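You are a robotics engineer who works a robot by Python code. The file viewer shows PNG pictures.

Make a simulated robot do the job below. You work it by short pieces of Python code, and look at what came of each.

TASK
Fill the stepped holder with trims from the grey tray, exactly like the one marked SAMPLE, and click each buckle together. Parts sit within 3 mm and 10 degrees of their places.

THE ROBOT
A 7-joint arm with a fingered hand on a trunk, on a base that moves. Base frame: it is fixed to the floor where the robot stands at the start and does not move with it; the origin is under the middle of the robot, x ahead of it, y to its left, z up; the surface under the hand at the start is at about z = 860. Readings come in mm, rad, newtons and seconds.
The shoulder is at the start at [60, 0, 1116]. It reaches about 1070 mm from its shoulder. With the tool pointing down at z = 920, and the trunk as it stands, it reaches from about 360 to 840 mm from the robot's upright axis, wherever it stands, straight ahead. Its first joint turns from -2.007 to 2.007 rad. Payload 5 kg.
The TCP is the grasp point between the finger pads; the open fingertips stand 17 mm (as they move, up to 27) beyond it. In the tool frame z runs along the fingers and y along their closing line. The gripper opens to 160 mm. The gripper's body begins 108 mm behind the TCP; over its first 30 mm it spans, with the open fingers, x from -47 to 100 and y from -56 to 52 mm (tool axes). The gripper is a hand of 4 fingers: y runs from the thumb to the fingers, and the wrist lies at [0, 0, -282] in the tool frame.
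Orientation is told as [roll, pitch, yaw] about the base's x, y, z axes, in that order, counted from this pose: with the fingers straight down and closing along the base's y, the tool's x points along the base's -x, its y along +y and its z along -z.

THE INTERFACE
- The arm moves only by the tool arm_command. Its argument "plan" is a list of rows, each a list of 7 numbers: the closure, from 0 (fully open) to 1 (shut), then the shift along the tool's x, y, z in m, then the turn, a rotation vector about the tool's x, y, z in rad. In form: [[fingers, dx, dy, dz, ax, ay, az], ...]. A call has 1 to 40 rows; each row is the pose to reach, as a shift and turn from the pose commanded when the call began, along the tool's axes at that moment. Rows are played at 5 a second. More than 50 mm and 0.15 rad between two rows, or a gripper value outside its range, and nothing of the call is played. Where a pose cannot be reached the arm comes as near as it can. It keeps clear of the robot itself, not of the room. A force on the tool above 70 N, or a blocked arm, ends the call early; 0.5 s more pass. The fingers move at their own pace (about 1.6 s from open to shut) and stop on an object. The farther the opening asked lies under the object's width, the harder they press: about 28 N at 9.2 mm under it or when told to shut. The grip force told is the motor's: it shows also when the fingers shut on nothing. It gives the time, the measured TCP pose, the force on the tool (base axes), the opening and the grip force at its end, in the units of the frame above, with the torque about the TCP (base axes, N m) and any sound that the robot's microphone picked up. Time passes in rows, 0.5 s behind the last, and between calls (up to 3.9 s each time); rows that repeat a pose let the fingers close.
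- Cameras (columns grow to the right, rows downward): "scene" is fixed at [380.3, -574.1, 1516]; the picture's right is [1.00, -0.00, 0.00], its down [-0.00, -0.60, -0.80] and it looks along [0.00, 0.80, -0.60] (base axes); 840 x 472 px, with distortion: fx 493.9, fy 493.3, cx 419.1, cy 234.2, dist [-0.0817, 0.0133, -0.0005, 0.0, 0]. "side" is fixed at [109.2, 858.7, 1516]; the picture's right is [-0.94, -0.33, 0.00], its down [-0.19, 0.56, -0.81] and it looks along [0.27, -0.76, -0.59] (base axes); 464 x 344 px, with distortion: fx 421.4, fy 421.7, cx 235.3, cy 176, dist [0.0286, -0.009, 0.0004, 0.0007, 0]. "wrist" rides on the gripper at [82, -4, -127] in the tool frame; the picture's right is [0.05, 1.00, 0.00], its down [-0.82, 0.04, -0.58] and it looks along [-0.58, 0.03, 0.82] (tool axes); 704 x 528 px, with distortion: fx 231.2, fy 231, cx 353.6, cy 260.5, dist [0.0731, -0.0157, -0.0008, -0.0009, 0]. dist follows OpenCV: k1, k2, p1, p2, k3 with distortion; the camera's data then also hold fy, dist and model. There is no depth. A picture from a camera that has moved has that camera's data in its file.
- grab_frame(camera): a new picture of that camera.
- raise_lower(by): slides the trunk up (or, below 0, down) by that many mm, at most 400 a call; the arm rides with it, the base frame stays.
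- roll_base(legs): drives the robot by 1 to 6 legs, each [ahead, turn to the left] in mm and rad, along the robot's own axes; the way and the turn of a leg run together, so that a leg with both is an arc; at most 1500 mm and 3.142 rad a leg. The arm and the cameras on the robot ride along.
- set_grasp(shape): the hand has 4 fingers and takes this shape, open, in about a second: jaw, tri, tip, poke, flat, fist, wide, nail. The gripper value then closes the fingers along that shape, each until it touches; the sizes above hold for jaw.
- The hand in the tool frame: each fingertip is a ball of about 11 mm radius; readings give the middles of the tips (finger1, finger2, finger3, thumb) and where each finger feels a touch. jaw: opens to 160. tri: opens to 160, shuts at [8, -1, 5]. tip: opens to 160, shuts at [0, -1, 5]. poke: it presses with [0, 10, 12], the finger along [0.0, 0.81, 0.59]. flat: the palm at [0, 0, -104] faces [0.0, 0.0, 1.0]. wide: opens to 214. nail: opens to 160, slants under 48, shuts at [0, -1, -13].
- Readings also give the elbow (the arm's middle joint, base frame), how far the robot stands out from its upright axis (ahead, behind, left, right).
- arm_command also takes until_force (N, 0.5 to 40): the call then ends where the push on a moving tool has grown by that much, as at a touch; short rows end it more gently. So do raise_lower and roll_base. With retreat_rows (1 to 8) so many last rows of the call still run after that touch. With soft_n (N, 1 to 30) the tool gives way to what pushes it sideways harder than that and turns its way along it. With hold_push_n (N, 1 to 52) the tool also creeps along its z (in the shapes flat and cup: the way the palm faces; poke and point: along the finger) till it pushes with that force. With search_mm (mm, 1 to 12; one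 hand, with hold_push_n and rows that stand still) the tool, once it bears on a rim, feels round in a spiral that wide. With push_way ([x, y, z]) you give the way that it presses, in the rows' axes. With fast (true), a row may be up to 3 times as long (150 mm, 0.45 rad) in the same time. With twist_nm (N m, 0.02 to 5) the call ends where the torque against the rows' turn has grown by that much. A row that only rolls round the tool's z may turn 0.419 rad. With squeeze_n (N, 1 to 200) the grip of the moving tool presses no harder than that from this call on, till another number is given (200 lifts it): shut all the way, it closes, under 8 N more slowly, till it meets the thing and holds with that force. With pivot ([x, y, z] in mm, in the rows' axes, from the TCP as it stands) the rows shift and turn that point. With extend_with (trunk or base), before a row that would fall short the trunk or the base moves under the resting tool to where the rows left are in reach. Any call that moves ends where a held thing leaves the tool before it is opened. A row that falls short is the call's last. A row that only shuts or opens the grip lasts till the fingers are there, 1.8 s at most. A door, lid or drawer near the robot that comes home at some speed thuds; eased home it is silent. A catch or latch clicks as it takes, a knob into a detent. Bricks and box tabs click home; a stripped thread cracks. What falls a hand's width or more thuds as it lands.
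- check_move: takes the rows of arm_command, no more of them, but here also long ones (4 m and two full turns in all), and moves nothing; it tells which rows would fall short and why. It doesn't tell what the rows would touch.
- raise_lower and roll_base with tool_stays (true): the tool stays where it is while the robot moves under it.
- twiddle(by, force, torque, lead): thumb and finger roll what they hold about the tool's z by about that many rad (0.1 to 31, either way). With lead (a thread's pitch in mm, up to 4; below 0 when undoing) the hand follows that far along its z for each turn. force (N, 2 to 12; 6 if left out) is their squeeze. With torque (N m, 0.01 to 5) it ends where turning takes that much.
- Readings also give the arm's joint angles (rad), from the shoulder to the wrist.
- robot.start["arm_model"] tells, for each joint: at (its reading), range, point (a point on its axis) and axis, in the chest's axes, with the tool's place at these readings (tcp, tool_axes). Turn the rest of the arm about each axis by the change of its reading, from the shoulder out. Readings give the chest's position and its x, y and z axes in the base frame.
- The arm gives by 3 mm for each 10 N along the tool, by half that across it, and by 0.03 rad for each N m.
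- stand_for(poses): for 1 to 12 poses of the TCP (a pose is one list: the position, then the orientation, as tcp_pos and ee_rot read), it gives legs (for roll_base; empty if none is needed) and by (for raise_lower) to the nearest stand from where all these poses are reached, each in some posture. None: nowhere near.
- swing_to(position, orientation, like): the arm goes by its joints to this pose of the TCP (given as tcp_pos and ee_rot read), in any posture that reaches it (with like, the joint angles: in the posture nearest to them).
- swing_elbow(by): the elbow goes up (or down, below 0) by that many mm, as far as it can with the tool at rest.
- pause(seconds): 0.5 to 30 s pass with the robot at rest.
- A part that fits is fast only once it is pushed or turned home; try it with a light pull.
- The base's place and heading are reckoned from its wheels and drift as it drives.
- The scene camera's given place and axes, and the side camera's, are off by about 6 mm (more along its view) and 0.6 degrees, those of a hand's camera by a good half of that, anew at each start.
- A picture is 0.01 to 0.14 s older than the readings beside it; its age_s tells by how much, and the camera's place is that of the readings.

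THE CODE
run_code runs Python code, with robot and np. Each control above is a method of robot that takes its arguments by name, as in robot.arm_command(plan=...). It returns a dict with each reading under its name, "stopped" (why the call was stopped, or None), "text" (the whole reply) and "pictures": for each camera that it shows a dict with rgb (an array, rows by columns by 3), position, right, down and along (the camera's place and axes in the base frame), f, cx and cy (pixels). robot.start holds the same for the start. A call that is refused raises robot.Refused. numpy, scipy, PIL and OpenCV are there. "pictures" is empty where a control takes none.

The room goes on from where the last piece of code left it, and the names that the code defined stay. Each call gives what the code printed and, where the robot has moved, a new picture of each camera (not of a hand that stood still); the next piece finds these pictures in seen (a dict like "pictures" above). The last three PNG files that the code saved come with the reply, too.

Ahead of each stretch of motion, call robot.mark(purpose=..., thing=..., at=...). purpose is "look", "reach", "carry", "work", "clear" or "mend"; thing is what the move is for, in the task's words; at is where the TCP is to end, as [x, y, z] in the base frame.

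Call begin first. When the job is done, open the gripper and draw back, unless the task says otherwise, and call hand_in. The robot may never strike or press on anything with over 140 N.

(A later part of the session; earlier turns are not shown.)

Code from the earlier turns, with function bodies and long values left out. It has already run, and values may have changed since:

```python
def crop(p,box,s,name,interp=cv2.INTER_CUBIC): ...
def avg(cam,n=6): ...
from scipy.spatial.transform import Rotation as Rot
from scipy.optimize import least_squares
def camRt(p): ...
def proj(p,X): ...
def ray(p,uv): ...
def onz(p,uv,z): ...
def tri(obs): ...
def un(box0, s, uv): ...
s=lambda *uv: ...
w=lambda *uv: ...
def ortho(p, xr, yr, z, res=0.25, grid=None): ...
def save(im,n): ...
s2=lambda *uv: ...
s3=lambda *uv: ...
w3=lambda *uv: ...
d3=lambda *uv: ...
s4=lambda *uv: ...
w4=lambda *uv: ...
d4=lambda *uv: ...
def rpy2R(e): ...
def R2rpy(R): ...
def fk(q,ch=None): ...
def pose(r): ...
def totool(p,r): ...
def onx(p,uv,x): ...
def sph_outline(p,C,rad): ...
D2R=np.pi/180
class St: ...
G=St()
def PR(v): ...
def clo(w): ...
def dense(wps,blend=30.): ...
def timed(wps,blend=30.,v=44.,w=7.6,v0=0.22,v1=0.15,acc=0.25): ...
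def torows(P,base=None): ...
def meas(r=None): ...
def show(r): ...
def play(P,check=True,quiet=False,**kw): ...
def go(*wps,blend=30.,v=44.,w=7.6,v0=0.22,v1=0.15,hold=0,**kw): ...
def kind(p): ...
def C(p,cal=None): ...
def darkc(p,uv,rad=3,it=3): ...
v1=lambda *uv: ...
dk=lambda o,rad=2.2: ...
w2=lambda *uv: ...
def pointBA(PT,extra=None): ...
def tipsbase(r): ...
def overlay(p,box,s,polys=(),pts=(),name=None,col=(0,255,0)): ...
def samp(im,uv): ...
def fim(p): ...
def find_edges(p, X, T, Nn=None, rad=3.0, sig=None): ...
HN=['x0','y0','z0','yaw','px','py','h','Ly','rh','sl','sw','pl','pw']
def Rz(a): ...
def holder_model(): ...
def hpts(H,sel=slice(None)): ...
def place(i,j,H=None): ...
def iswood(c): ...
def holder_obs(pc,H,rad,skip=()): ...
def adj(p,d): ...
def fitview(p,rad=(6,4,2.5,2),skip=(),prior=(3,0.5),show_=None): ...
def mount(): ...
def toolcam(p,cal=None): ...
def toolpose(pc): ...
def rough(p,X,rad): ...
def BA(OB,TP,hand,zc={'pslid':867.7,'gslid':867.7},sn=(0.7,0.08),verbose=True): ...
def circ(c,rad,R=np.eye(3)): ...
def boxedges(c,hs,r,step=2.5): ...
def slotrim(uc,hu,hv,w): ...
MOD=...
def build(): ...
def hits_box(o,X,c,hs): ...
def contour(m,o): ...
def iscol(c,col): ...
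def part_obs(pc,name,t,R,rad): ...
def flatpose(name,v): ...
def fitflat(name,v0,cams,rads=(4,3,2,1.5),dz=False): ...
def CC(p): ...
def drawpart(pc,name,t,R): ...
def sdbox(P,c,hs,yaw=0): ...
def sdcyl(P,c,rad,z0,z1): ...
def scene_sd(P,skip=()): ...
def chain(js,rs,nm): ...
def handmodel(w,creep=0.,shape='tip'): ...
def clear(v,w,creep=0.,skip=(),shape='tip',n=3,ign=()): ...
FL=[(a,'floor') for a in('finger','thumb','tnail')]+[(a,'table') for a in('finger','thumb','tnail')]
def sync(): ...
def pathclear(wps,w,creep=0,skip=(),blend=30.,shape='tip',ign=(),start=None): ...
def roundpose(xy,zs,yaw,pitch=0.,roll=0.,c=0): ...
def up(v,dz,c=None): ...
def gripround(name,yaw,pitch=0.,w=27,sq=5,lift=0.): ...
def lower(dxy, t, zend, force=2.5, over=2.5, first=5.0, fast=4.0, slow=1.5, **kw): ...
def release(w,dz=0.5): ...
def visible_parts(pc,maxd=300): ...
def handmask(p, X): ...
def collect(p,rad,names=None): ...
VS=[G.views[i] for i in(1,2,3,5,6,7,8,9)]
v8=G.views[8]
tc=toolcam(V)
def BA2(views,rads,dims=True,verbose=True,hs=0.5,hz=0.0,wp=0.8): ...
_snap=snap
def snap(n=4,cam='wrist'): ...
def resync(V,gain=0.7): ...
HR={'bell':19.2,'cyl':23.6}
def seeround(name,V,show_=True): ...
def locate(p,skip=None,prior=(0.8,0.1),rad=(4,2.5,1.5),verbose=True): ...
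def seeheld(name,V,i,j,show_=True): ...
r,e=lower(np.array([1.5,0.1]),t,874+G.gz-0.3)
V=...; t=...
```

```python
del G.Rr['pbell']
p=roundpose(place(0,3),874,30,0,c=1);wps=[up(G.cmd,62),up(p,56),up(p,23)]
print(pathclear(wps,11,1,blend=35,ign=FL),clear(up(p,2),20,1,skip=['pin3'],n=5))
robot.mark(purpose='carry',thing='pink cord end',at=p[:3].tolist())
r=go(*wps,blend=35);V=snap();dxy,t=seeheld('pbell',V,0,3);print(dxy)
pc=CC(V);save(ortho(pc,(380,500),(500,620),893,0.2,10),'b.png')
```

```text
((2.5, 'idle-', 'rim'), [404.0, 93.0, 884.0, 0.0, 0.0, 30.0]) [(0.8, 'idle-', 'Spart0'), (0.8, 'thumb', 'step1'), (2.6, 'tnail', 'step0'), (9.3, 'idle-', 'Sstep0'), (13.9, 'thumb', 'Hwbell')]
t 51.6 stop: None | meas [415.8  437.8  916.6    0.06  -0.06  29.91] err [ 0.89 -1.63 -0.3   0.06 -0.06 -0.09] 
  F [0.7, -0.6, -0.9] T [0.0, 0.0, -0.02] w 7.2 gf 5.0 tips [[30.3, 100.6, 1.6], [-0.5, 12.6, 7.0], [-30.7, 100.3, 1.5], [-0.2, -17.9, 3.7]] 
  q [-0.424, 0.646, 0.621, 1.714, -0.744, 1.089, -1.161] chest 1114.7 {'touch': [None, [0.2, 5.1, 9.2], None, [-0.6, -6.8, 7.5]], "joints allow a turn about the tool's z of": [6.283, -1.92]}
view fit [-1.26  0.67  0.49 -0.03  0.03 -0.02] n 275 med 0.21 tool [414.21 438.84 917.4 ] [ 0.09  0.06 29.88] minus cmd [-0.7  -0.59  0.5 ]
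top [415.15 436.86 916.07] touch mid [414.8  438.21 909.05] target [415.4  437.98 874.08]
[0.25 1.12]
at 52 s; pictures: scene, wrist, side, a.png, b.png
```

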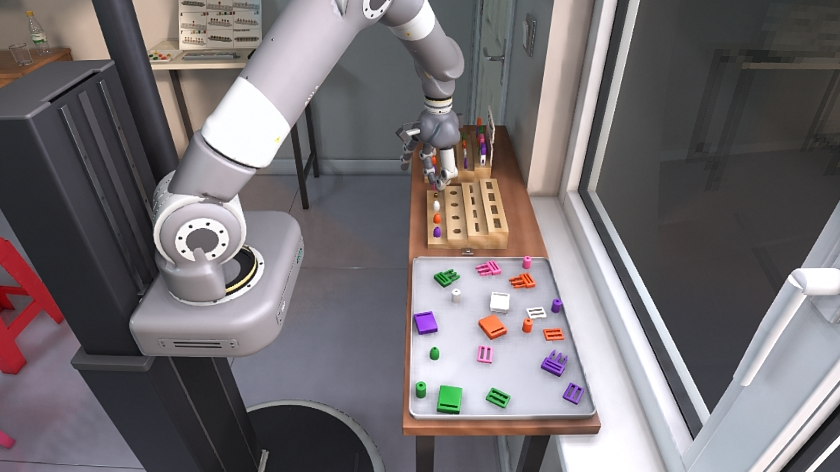

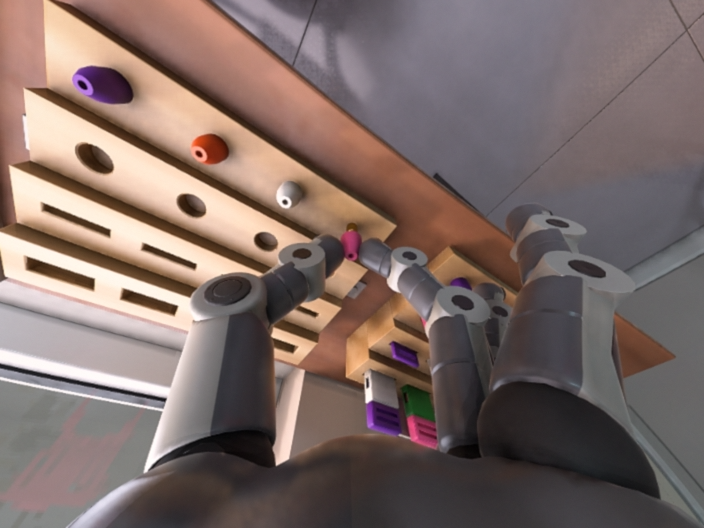

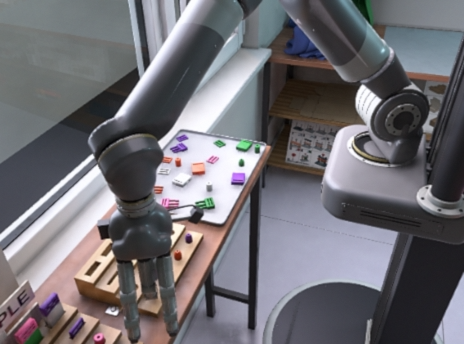

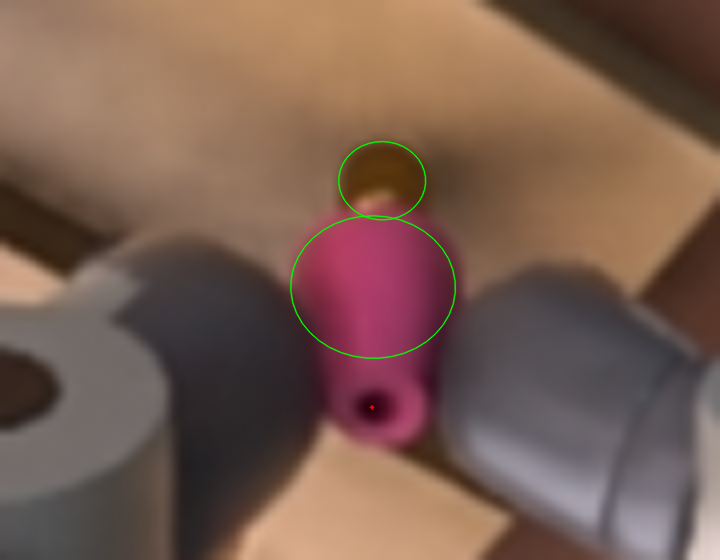

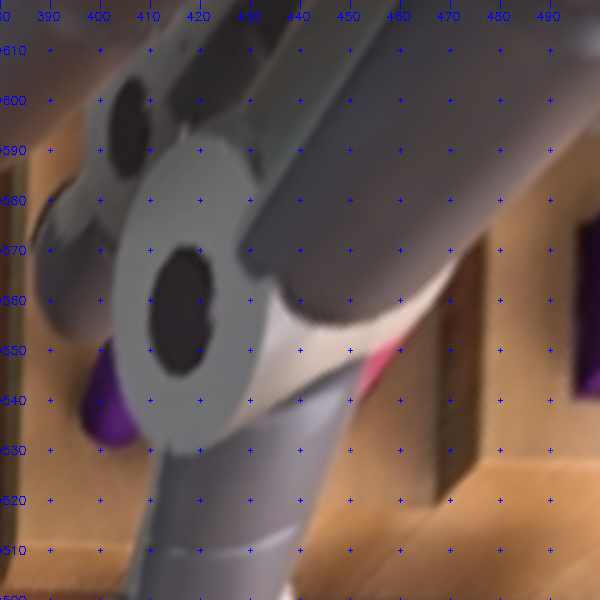

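```python
robot.mark(purpose='carry',thing='pink cord end',at=[415,439,895])
r,e=lower(np.array([0.5,0.5]),t,874+G.gz,over=1.0)
if abs(e)<2.5:
    G.placed['pbell']=(0,3)
    robot.mark(purpose='clear',thing='pink cord end',at=[470,250,1000]);release(18)
    r=go(up(G.cmd,70,clo(22)),[470,250,1010,0,0,5,clo(40)],blend=45,v1=0.4)
    V=snap();S2=snap(4,'scene');D2=snap(4,'side');locate(V)
    crop(V,(330,100,704,330),3.5,'a.png')
```

```text
t 54.4 stop: stopped in row 10: the force on the tool changed by as much as was asked; the commanded pose now lies on the row's line, as far along as the tool got | meas [414.9  440.3  895.4    0.06  -0.06  29.91] err [ 0.    0.    0.    0.06 -0.06 -0.09] 
  F [-0.5, 0.6, 1.4] T [0.02, 0.01, -0.03] w 7.2 gf 5.1 tips [[30.3, 100.6, 1.6], [-0.5, 12.6, 7.0], [-30.7, 100.3, 1.5], [-0.2, -17.9, 3.7]] 
  q [-0.438, 0.677, 0.606, 1.723, -0.752, 1.044, -1.127] chest 1114.7 {'touch': [None, [0.5, 4.8, 8.9], None, [-0.8, -8.1, 8.5]], "joints allow a turn about the tool's z of": [6.109, -2.094], 'stopped in row 10': "the force on the tool changed by as much as was asked; the commanded pose now lies on the row's line, as far along as the tool got"}
seat: expected 894.5 got 895.4
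t 58.3 stop: None | meas [ 467.8   247.4  1010.1     0.34   -0.17    5.04] err [-2.2  -2.6   0.1   0.34 -0.17  0.04] 
  F [0.5, -1.2, 0.8] T [0.02, 0.01, 0.0] w 38.7 gf 0.0 tips [[30.1, 124.4, -14.6], [0.5, 29.7, 6.8], [-29.9, 125.4, -14.7], [0.2, -32.5, 3.6]] 
  q [-0.038, 0.279, 0.581, 1.936, -0.489, 1.143, -1.271] chest 1114.7 {"joints allow a turn about the tool's z of": [4.538, -2.094]}
view fit [-0.37  3.61 -0.4  -0.39  0.04  0.18] n 352 med 0.13 tool [ 466.93  250.42 1009.79] [-0.01 -0.07  5.21] minus cmd [-3.07  0.42 -0.21]
at 58 s; pictures: scene, wrist, side, a.png
```

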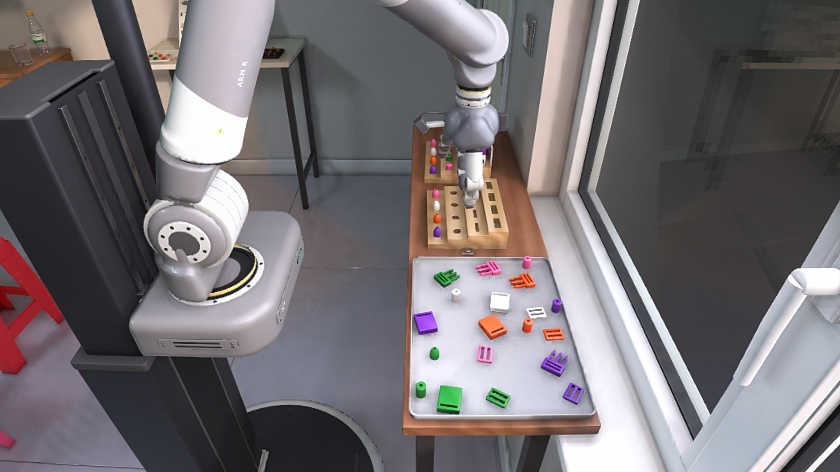

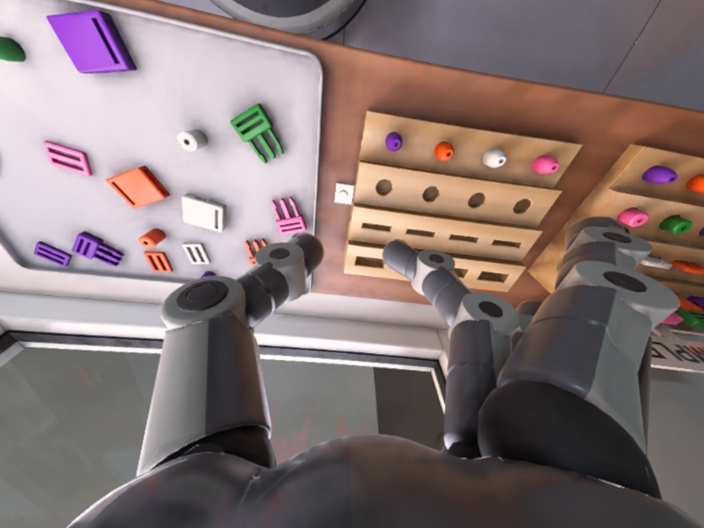

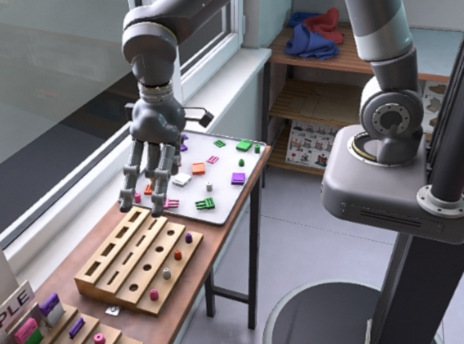

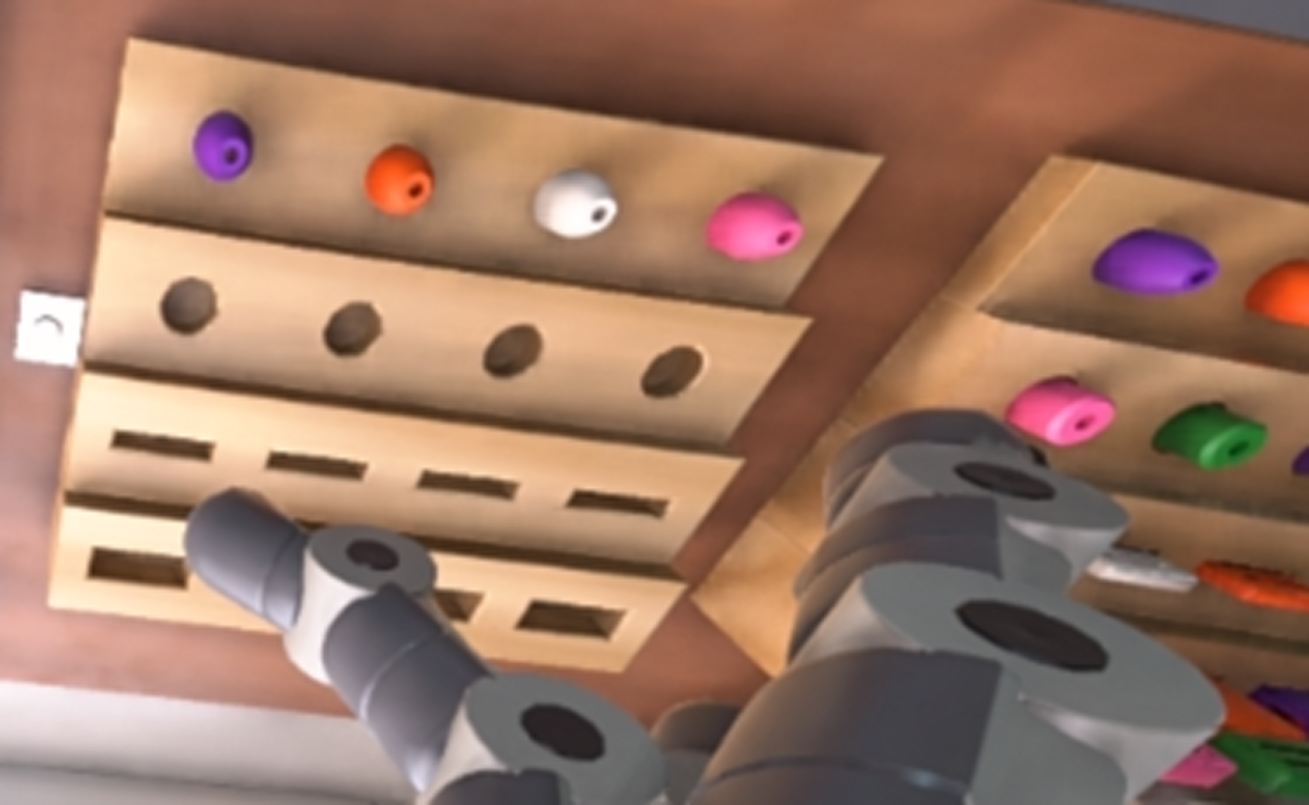

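```python
G.cmd[:3]+=[-2,-0.3,0]
robot.mark(purpose='reach',thing='purple slider',at=[610,-112,875])
r=robot.set_grasp(shape='nail');G.last=r;G.cmd[6]=0;show(r)
c=clo(41)
r=go([606,-108,975,0,-25,-35,c],[606,-108,920,0,-25,-35,c],blend=50)
V=snap();S2=snap(4,'scene')
a=overlay(V,(250,170,460,310),4,[sph_outline(CC(V),c,11) for c in tipsbase(r)])
b=overlay(S2,(530,335,620,405),8)
save(np.hstack([a,b]),'a.png')
```

```text
t 59.2 stop: None | meas [ 469.1   249.7  1010.6     0.17   -0.17    5.1 ] err [ 1.1   0.    0.6   0.17 -0.17  0.1 ] 
  F [-1.0, 0.0, -1.1] T [-0.02, 0.01, 0.01] w 159.9 gf 0.1 tips [[30.1, 124.4, -14.6], [-0.1, 90.5, 6.6], [-29.9, 125.4, -14.7], [0.0, -88.7, 5.3]] 
  q [-0.042, 0.281, 0.579, 1.932, -0.494, 1.147, -1.267] chest 1114.7 {}
t 62.4 stop: None | meas [ 607.3  -107.9   920.3    -0.06  -24.98  -34.89] err [ 1.3   0.1   0.3  -0.06  0.02  0.11] 
  F [0.0, -0.2, -1.0] T [-0.03, -0.01, -0.03] w 45.0 gf 1.0 tips [[30.1, 124.4, -14.6], [-0.9, 30.0, -11.3], [-30.1, 121.6, -11.8], [-0.6, -35.8, -12.2]] 
  q [0.124, 0.377, 0.042, 2.101, -0.805, 0.415, -0.531] chest 1114.7 {"joints allow a turn about the tool's z of": [5.411, -2.618]}
at 62 s; pictures: scene, wrist, side, a.png
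```

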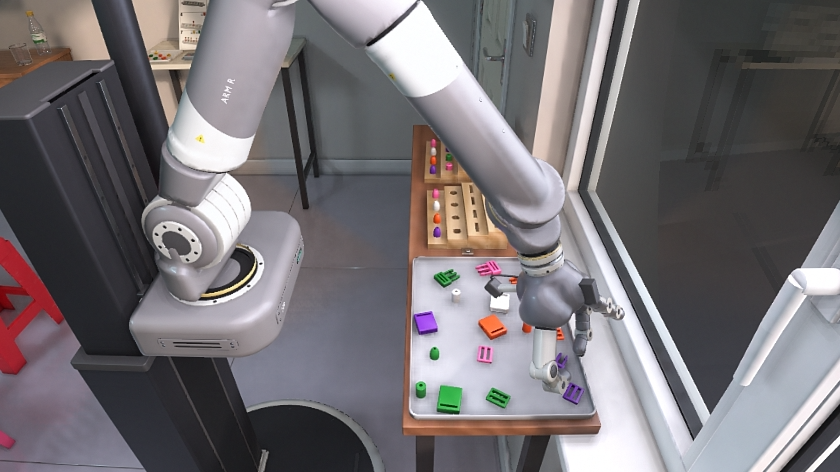

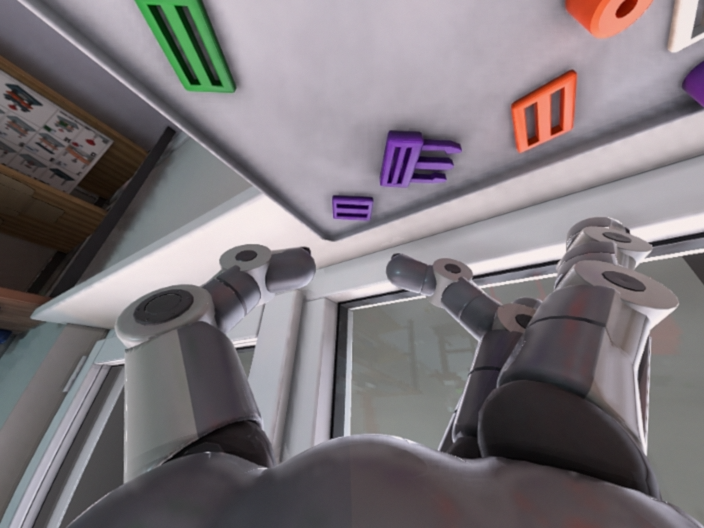

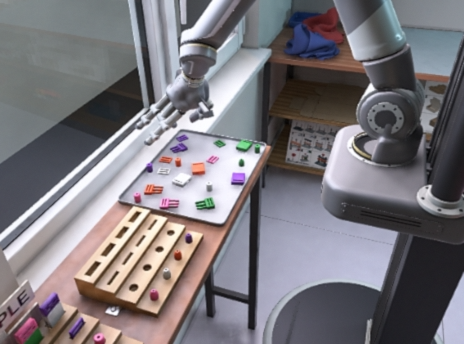

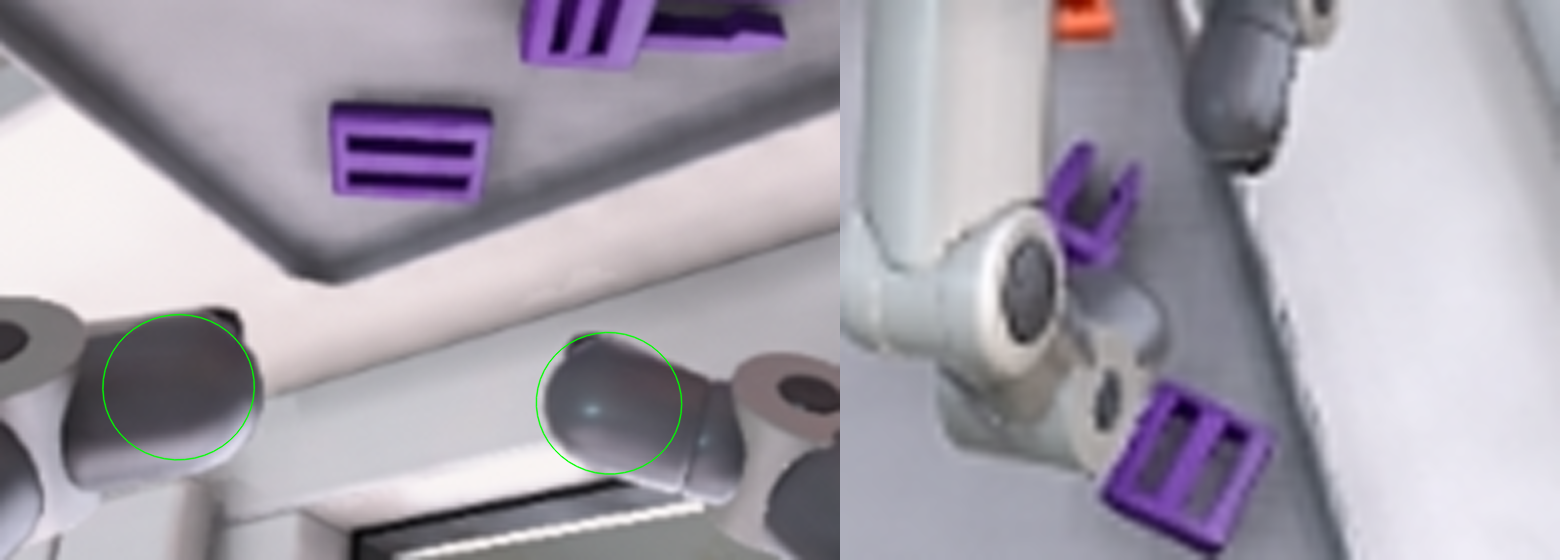

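```python
tc=toolcam(V)
for x in(7,5): print(onx(tc,un((250,170),4,(241,322)),x),onx(tc,un((250,170),4,(567,345)),x))
print([(n,np.round(onx(tc,uv,x),1).tolist()) for n,uv,x in[('th pip',(163,305),14),('th dip',(245,256),12.5),('f2 dip',(453,269),10.5),('f2 pip',(524,319),11.5)]])
v,ob,e=fitflat('vslid',G.P['vslid'],[CC(V)]);print(v,G.P['vslid'],e,len(ob[0][1]))
for k in('oslid','vplug','gslid'): print(k,fitflat(k,G.P[k],[CC(V)])[0],G.P[k])
# window frame: lines along y
def yl(x,z): return np.array([[x,y,z] for y in np.linspace(-250,450,60)])
def lineobs(p,uv):
    c,v=ray(p,uv);n=np.array([v[2],-v[0]]);n/=np.linalg.norm(n);return n,n@c[[0,2]]
crop(V,(380,120,704,330),4,'a.png');crop(v9:=G.views[9],(0,0,330,330),3,'b.png');crop(S2,(560,170,720,420),4,'c.png')
```

```text
[  7.   -27.23  -4.89] [ 7.   23.13 -7.21]
[  5.   -27.78  -1.85] [ 5.   23.86 -4.23]
[('th pip', [14.0, -74.6, -59.0]), ('th dip', [12.5, -58.4, -21.9]), ('f2 dip', [10.5, 54.6, -22.8]), ('f2 pip', [11.5, 71.5, -57.6])]
[ 616.82 -116.86  145.35   -0.  ] [ 617.16 -116.31  145.12] 0.21935294339002476 82
oslid [610.42   5.58  94.56   0.  ] [610.57   5.66  94.48]
vplug [594.26 -66.51  54.86   0.  ] [594.86 -65.98  54.82]
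gslid [ 498.41 -123.8  -121.66    0.  ] [ 498.86 -122.84 -121.73]
at 62 s; pictures: a.png, b.png, c.png
```

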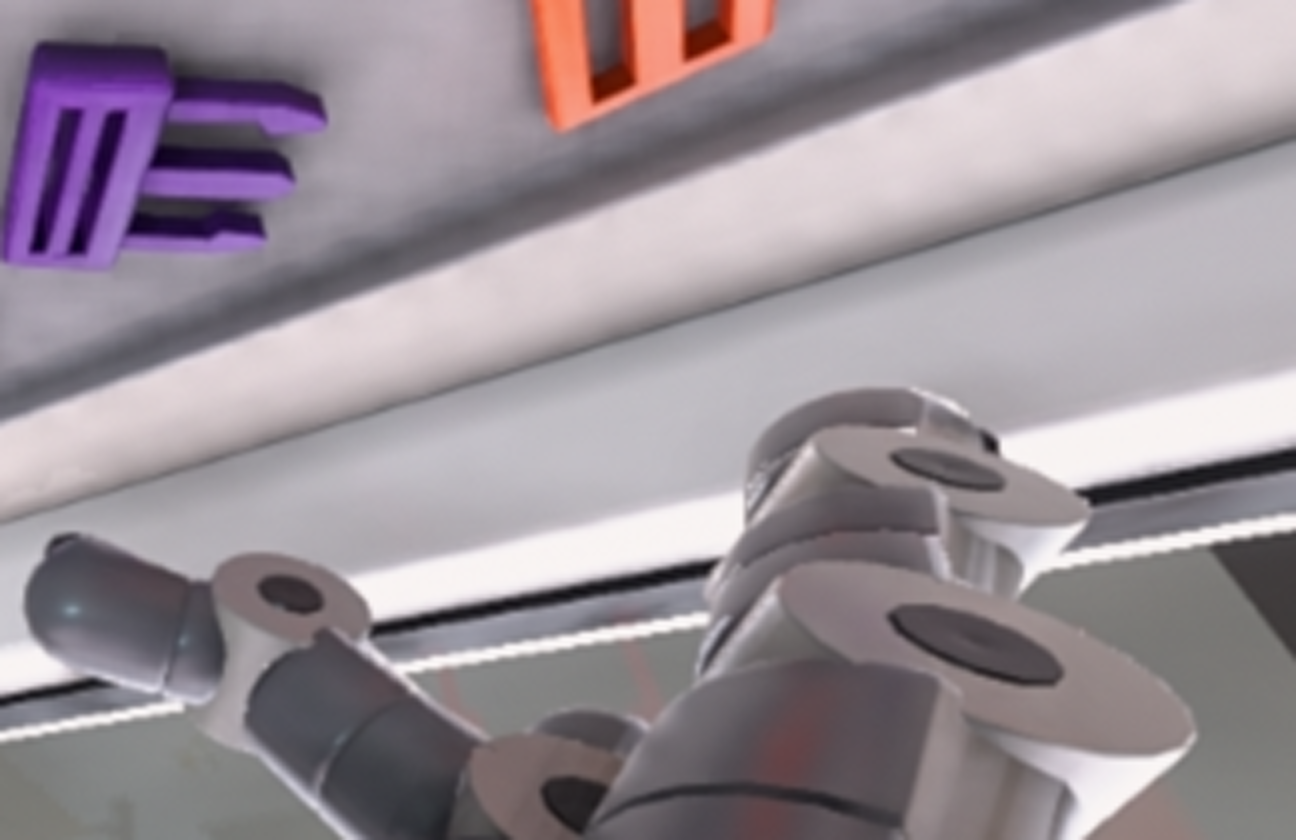

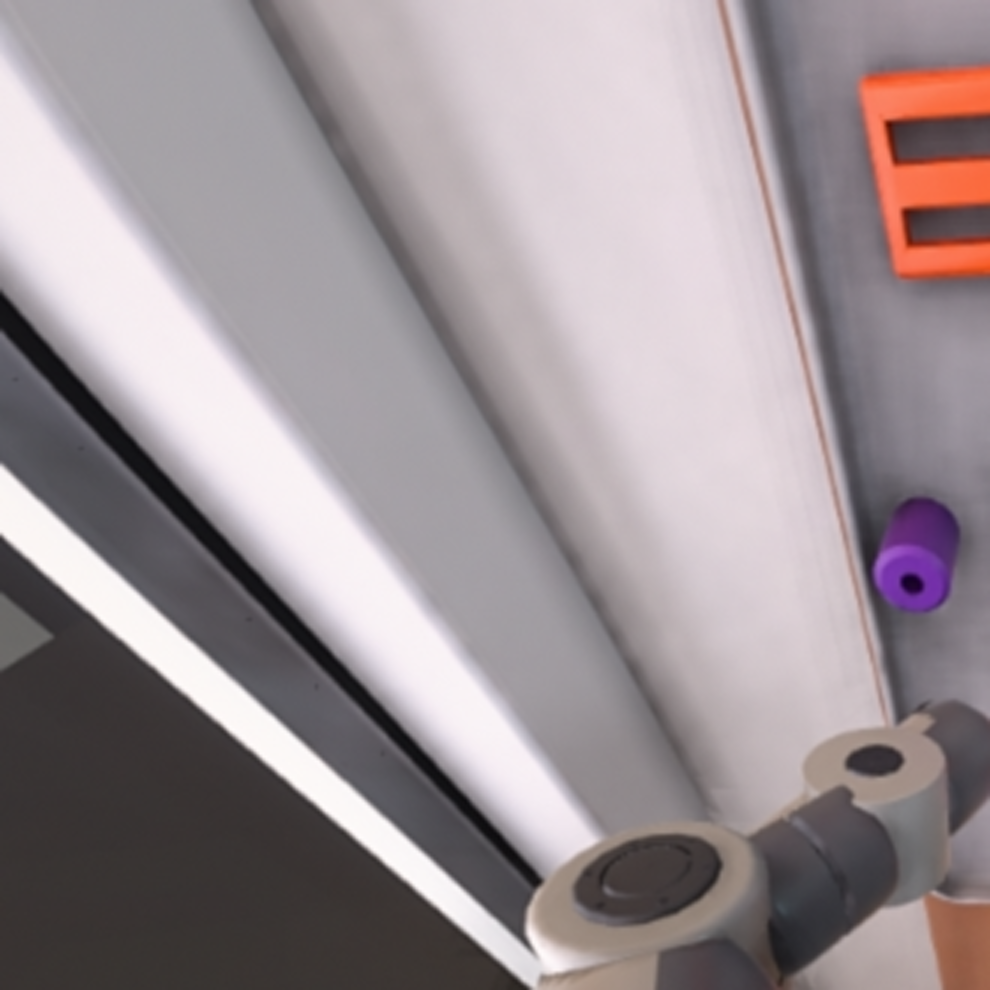

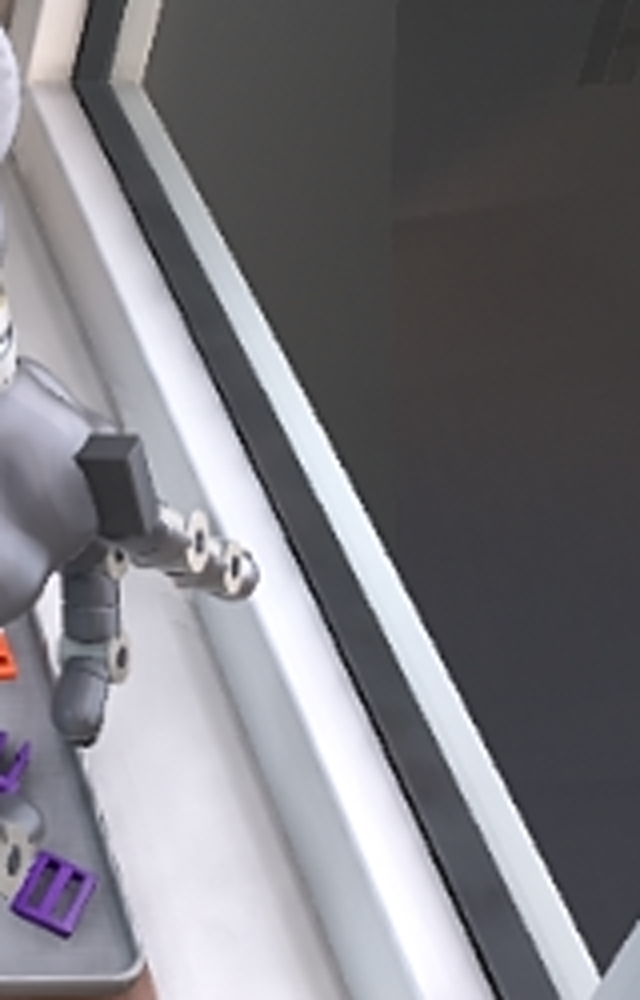

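```python
def xz(obs):
    A=[];b=[]
    for p,uv in obs:
        n,d=lineobs(CC(p),uv);A.append(n);b.append(d)
    A=np.array(A);b=np.array(b);s_=np.linalg.lstsq(A,b,rcond=None)[0];return s_,A@s_-b
a_=lambda *uv:(V,un((380,120),4,uv));b_=lambda *uv:(v9,un((0,0),3,uv));c_=lambda *uv:(S2,un((560,170),4,uv))
print('frame foot',xz([a_(640,326),a_(1200,167),b_(500,441),b_(340,175),c_(290,850)]))
print('frame top',xz([a_(600,527),a_(1200,393),b_(300,425),b_(500,692),c_(330,800)]))
print('rim top',xz([a_(600,203),a_(200,343),b_(800,280),b_(850,480),c_(105,830)]))
save(ortho(CC(V),(560,670),(-170,20),873,0.18,10),'a.png')
v13=[p for p in G.views if abs(p['cmd'][5]-30)<1 and p['cmd'][1]<100][0];print(v13['id'])
save(np.hstack([ortho(CC(v13),(345,430),(-20,130),873,0.18,10),ortho(CC(G.views[7]),(345,430),(-20,130),873,0.18,10)]),'b.png')
```

```text
frame foot (array([738.79, 829.76]), array([-0.99,  0.75, -0.32,  0.96, -0.41]))
frame top (array([735.73, 879.79]), array([ 0.74, -0.26, -0.83, -0.21,  0.6 ]))
rim top (array([641.89, 871.22]), array([ 0.18, -0.68, -0.49, -1.64,  2.56]))
11
at 62 s; pictures: a.png, b.png
```

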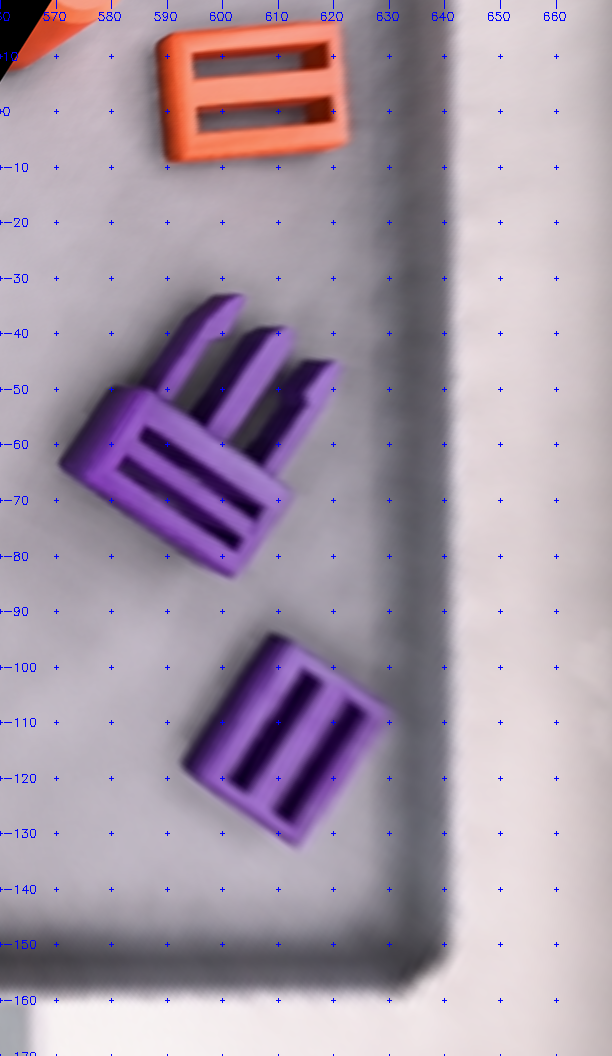

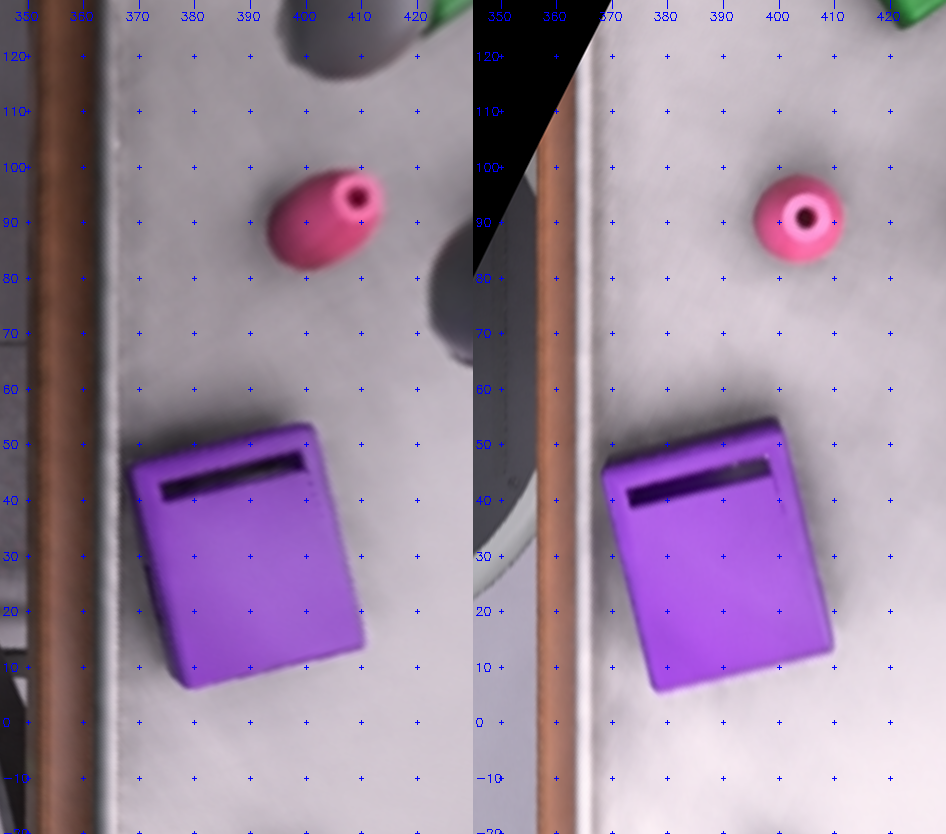

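```python
G.tray=[364,641.5,-157.5,209.5,872.8]
_scene=scene_sd
def scene_sd(P,skip=()):
    o=_scene(P,skip)
    if 'window' in o: o['window']=np.minimum(np.minimum(788-P[:,0],sdbox(P,np.array([800,0,830]),np.array([64,2000,51]))),np.minimum(sdbox(P,np.array([800,0,860]),np.array([37,2000,48])),P[:,2]-831))
    return o
def handmodel(w,creep=0.,shape='tip'):
    k=w-10;parts=[]
    if shape=='tip':
        parts+=[chain([(0,w/2+9.8,5.0),(0,33+k*.52,-14),(0,49.6+k*.33,-51),(0,35,-100)],[8.8,11.5,13.5,15],'finger'),
            chain([(0,-w/2-13,4),(0,-28.8-k*.4,-20),(0,-53.6-k*.28,-52),(0,-40,-100)],[10.5,14,17,17],'thumb'),
            ([np.array((x,-w/2-15.4,18.6)) for x in(-5.5,0,5.5)],[0.8]*3,['tnail']*3),([np.array((x,w/2+7.3,16.7)) for x in(-4.5,0,4.5)],[0.8]*3,['fnail']*3)]
    else:
        parts+=[chain([(0,w/2+9,-11.5),(0,w/2+34,-22.8),(0,w/4+61,-57.6),(0,35,-100)],[9,11.5,13.5,15],'finger'),chain([(0,-w/2-13,-12),(0,-w/2-37,-22),(0,-w/4-64,-59),(0,-40,-100)],[11,14,17,17],'thumb')]
    for sx,nm in((30,'idle+'),(-30,'idle-')):
        a=np.array([(sx,124,-15),(sx,103,-38.5),(sx,77.6,-68),(sx,35,-100)]);b=np.array([(sx,100,2),(sx,89,-25.5),(sx,71.4,-61.4),(sx,35,-100)])
        parts.append(chain(list(a+(b-a)*creep),[10,12,13.5,15],nm))
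    B=[(x,y,z) for x in(-25,0,25) for y in(-30,0,30) for z in(-128,-150)];parts.append(([np.array(b) for b in B],[27]*len(B),['palm']*len(B)))
    B=[(86,y,z) for y in(-16,-4,8) for z in(-124,-138)]+[(60,-4,-135),(-55,0,-130)];parts.append(([np.array(b) for b in B],[16]*len(B),['cam']*len(B)))
    B=[(0,0,z) for z in(-180,-210,-245,-282)];parts.append(([np.array(b) for b in B],[42,45,52,62],['wrist']*4))
    return np.array(sum([p[0] for p in parts],[]),float),np.array(sum([p[1] for p in parts],[]),float),sum([p[2] for p in parts],[])
FL=[(a,b) for a in('finger','thumb','tnail','fnail') for b in('floor','table')]
def graspflat(name,d,theta,sigma=0.,roll=0.,u=-6.,pin=(3.0,-4.2,18.),c=0.,dz=0.):
    # pin: tool point that is to lie over the part's middle line at u; height from the thumb nail's low corner
    v=G.P[name];e=np.array([np.cos(d*D2R),np.sin(d*D2R),0]);ang=np.array([roll,-theta,d+sigma]);R=rpy2R(ang*D2R);o=R@pin
    low=min((R@[x,-23,19.4])[2] for x in(-6,6))
    return np.array([v[0]+u*e[0]-o[0],v[1]+u*e[1]-o[1],G.floor-low+dz,*ang,c])
def partframe(name,d): 
    t,_=flatpose(name,G.P[name]);return t,Rz(d)
RF=np.array([[0,0,-1],[0,-1,0],[-1,0,0]],float)  # columns u,v,w in the holder
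def placepose(tp,Rp,target,lean=0.,tilt=0.,c=1,ub=None,yawfix=-180):
    # tp,Rp: part in the tool frame; target: where the part point (ub,0,0) is to be
    Rw=Rz(G.H[3])@Rot.from_euler('xy',[tilt,-lean],degrees=True).as_matrix()@RF
    R=Rw@Rp.T;t=np.array(target)-R@(tp+Rp@[ub,0,0]);e=R2rpy(R)/D2R
    e[2]+=360*np.round((yawfix-e[2])/360);return np.array([*t,*e,c])
def inhand(g,name,d):
    t,R=PR(g);tp,Rp=partframe(name,d);return R.T@(tp-t),R.T@Rp
G.P['vslid']=np.array([616.9,-116.7,145.3])
for th in(22,28,35):
  for sg in(0,-6):
    g=graspflat('vslid',-34.7,th,sg,-2)
    p=placepose(*inhand(g,'vslid',-34.7),place(2,0)-[0,0,6],ub=11.85)
    print(th,sg,clear(g,22,0,['vslid'],ign=FL,n=2),clear(g,10,0.4,['vslid'],ign=FL,n=1),'\n      place',np.round(p),clear(p,16,1,['vslid'],n=3))
```

```text
22 0 [(5.8, 'finger', 'rim'), (12.7, 'finger', 'vplug')] [(0.3, 'idle+', 'rim')] 
      place [ 482.  277.  912.   -2.   68. -180.    1.] [(3.2, 'tnail', 'step2'), (8.2, 'idle-', 'pplug'), (8.4, 'idle-', 'floor')]
22 -6 [(3.8, 'finger', 'rim'), (15.9, 'finger', 'vplug')] [(7.3, 'finger', 'rim')] 
      place [ 482.  277.  912.  -18.   67. -195.    1.] [(-2.4, 'idle-', 'floor'), (1.8, 'idle-', 'table'), (2.3, 'fnail', 'step2')]
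28 0 [(2.8, 'idle+', 'rim'), (9.7, 'idle+', 'table')] [(-3.1, 'idle+', 'rim')] 
      place [ 482.  277.  914.   -2.   62. -180.    1.] [(3.6, 'tnail', 'step2'), (11.0, 'idle-', 'floor'), (11.9, 'idle-', 'pplug')]
28 -6 [(4.7, 'finger', 'rim'), (13.8, 'finger', 'vplug')] [(5.7, 'idle+', 'rim')] 
      place [ 482.  277.  914.  -15.   61. -191.    1.] [(0.2, 'idle-', 'floor'), (2.7, 'fnail', 'step2'), (4.4, 'idle-', 'table')]
35 0 [(-1.6, 'idle+', 'rim'), (5.2, 'idle+', 'table')] [(-6.0, 'idle+', 'rim')] 
      place [ 483.  277.  916.   -2.   55. -180.    1.] [(4.1, 'tnail', 'step2'), (14.4, 'idle-', 'floor'), (16.1, 'idle-', 'pplug')]
35 -6 [(5.6, 'finger', 'rim'), (11.2, 'finger', 'vplug')] [(0.8, 'idle+', 'rim')] 
      place [ 483.  276.  916.  -12.   55. -189.    1.] [(3.3, 'fnail', 'step2'), (3.6, 'idle-', 'floor'), (7.8, 'idle-', 'table')]
at 62 s; pictures: none, as the robot has not moved
```

```python
resync(V)
g=graspflat('vslid',-34.7,28,-5,-2,c=clo(23))
robot.mark(purpose='reach',thing='purple slider',at=g[:3].tolist())
r=robot.set_grasp(shape='tip');G.last=r;G.cmd[6]=0
P=timed([G.cmd,up(g,32),up(g,14)],blend=10,v=5.5,w=1.2);P[:,6]=np.minimum(clo(23),np.linspace(0.3,2.0,len(P)));print(len(P))
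r=play(P)
V=snap();print(resync(V));pc=CC(V)
v,ob,e=fitflat('vslid',G.P['vslid'],[pc]);print(v,G.P['vslid'],e,len(ob[0][1]))
t,R=toolpose(pc);w=r['width'];N=[proj(pc,np.array([[x,y,z] for x in(-6,6)])@R.T+t) for y,z in((-w/2-15.4,19.2),(w/2+7.3,17.3))]
overlay(V,(290,190,420,290),9,drawpart(pc,'vslid',*flatpose('vslid',v))+N,name='a.png');
```

```text
12
t 66.2 stop: None | meas [ 609.7  -105.3   897.2    -2.01  -27.9   -39.76] err [-0.94  0.61 -0.26 -0.01  0.1  -0.06] 
  F [-0.4, 0.0, 0.1] T [-0.01, -0.01, 0.0] w 24.9 gf 0.1 tips [[30.5, 120.8, -11.0], [0.2, 20.0, 6.2], [-29.8, 124.2, -14.3], [0.2, -26.1, 4.1]] 
  q [-0.079, 0.443, -0.126, 2.1, -0.979, 0.408, -0.204] chest 1114.7 {"joints allow a turn about the tool's z of": [5.236, -2.967]}
[-0.66  0.47 -0.01]
[ 615.55 -115.89  144.72   -0.  ] [ 616.9 -116.7  145.3] 0.20144768963810145 77
at 66 s; pictures: scene, wrist, side, a.png
```

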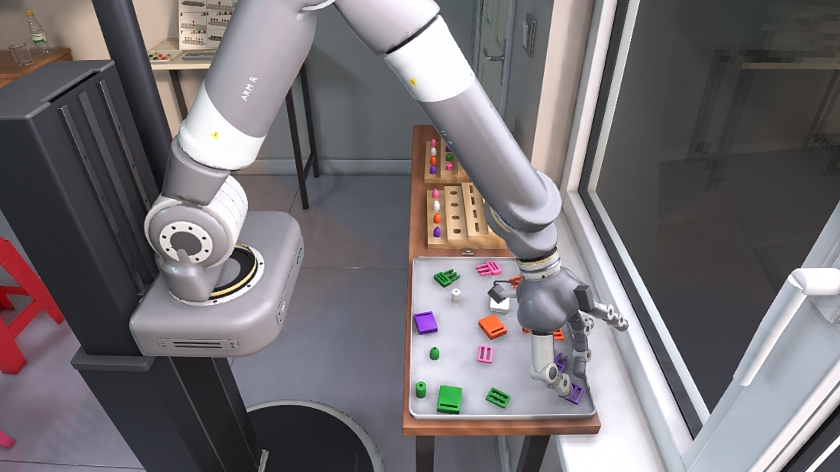

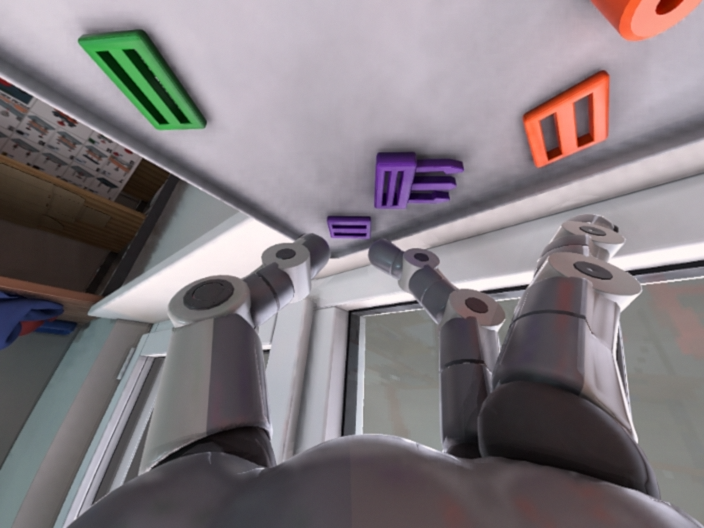

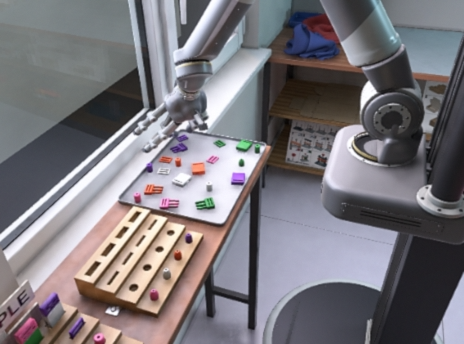

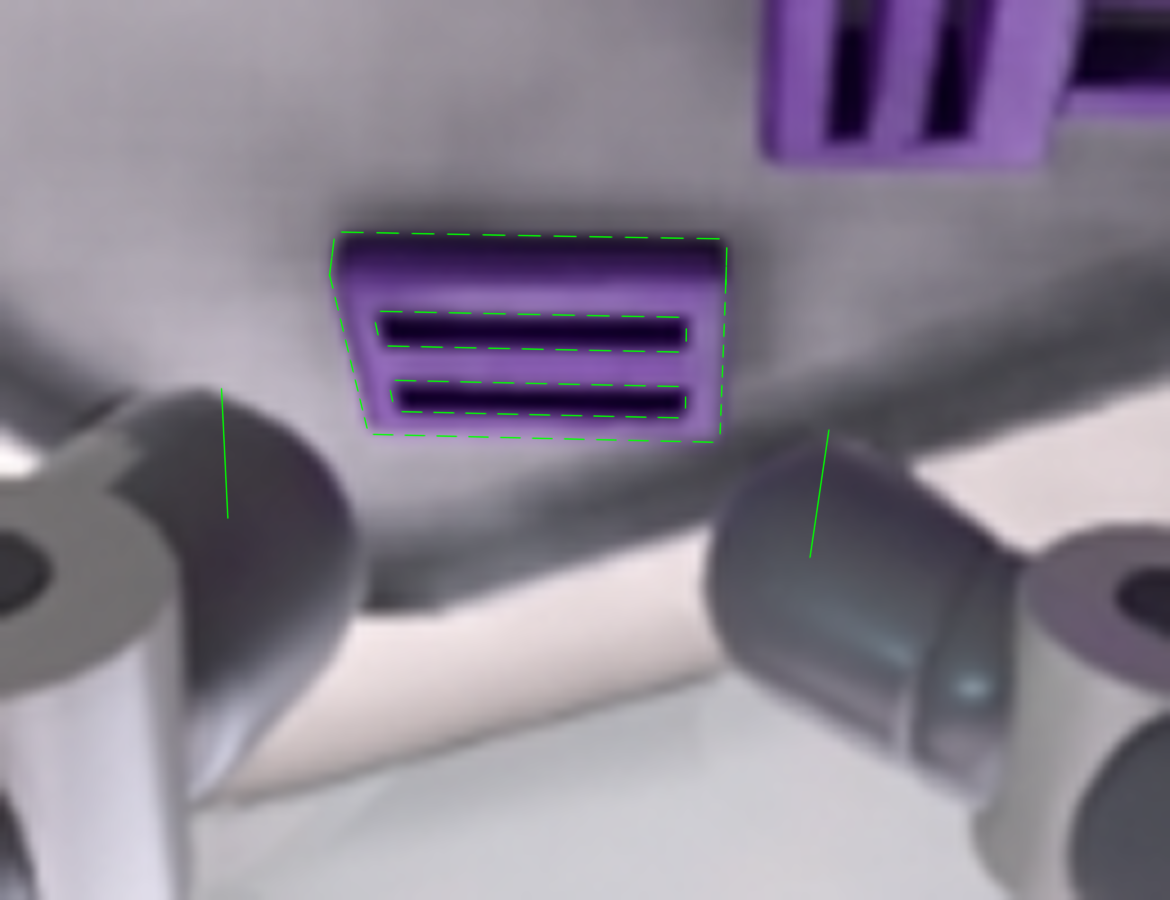

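```python
G.P['vslid']=np.array([616.0,-116.2,145.0])
g=graspflat('vslid',-35,28,-4.7,-2,c=clo(23))
r=play([up(g,z) for z in(12,8,5,3,1.5,0,-1.5,-3,-4.5)],until_force=2.5)
G.cmd[:2]=g[:2];print(g)
V=snap();pc=CC(V);t,R=toolpose(pc);w=r['width']
for q in r.get('touch') or []:
    if q: print('touch base',t+R@q)
N=[proj(pc,np.array([[x,y,z] for x in(-6,6)])@R.T+t) for y,z in((-w/2-15.4,19.2),(w/2+7.3,17.3))]
overlay(V,(290,190,420,290),9,drawpart(pc,'vslid',*flatpose('vslid',G.P['vslid']))+N,name='a.png');
```

```text
t 68.5 stop: stopped in row 9: the force on the tool changed by as much as was asked; the commanded pose now lies on the row's line, as far along as the tool got | meas [ 609.7  -106.3   883.5    -2.01  -27.9   -39.82] err [ 0.    0.    0.   -0.01  0.1  -0.12] 
  F [-0.6, -0.2, 1.4] T [0.02, -0.02, 0.02] w 22.5 gf 0.0 tips [[30.8, 125.4, -14.6], [0.3, 22.4, 5.9], [-30.0, 124.8, -14.8], [-0.1, -23.7, 4.0]] 
  q [-0.084, 0.473, -0.131, 2.103, -1.031, 0.382, -0.127] chest 1115.3 {'touch': [None, [5.2, 20.3, 18.9], None, [5.8, -20.4, 14.7]], "joints allow a turn about the tool's z of": [5.236, -2.967], 'stopped in row 9': "the force on the tool changed by as much as was asked; the commanded pose now lies on the row's line, as far along as the tool got"}
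[ 609.76 -105.39  883.46   -2.    -28.    -39.7     0.86]
touch base [625.88 -93.86 863.97]
touch base [ 597.51 -122.98  868.61]
at 68 s; pictures: scene, wrist, side, a.png
```

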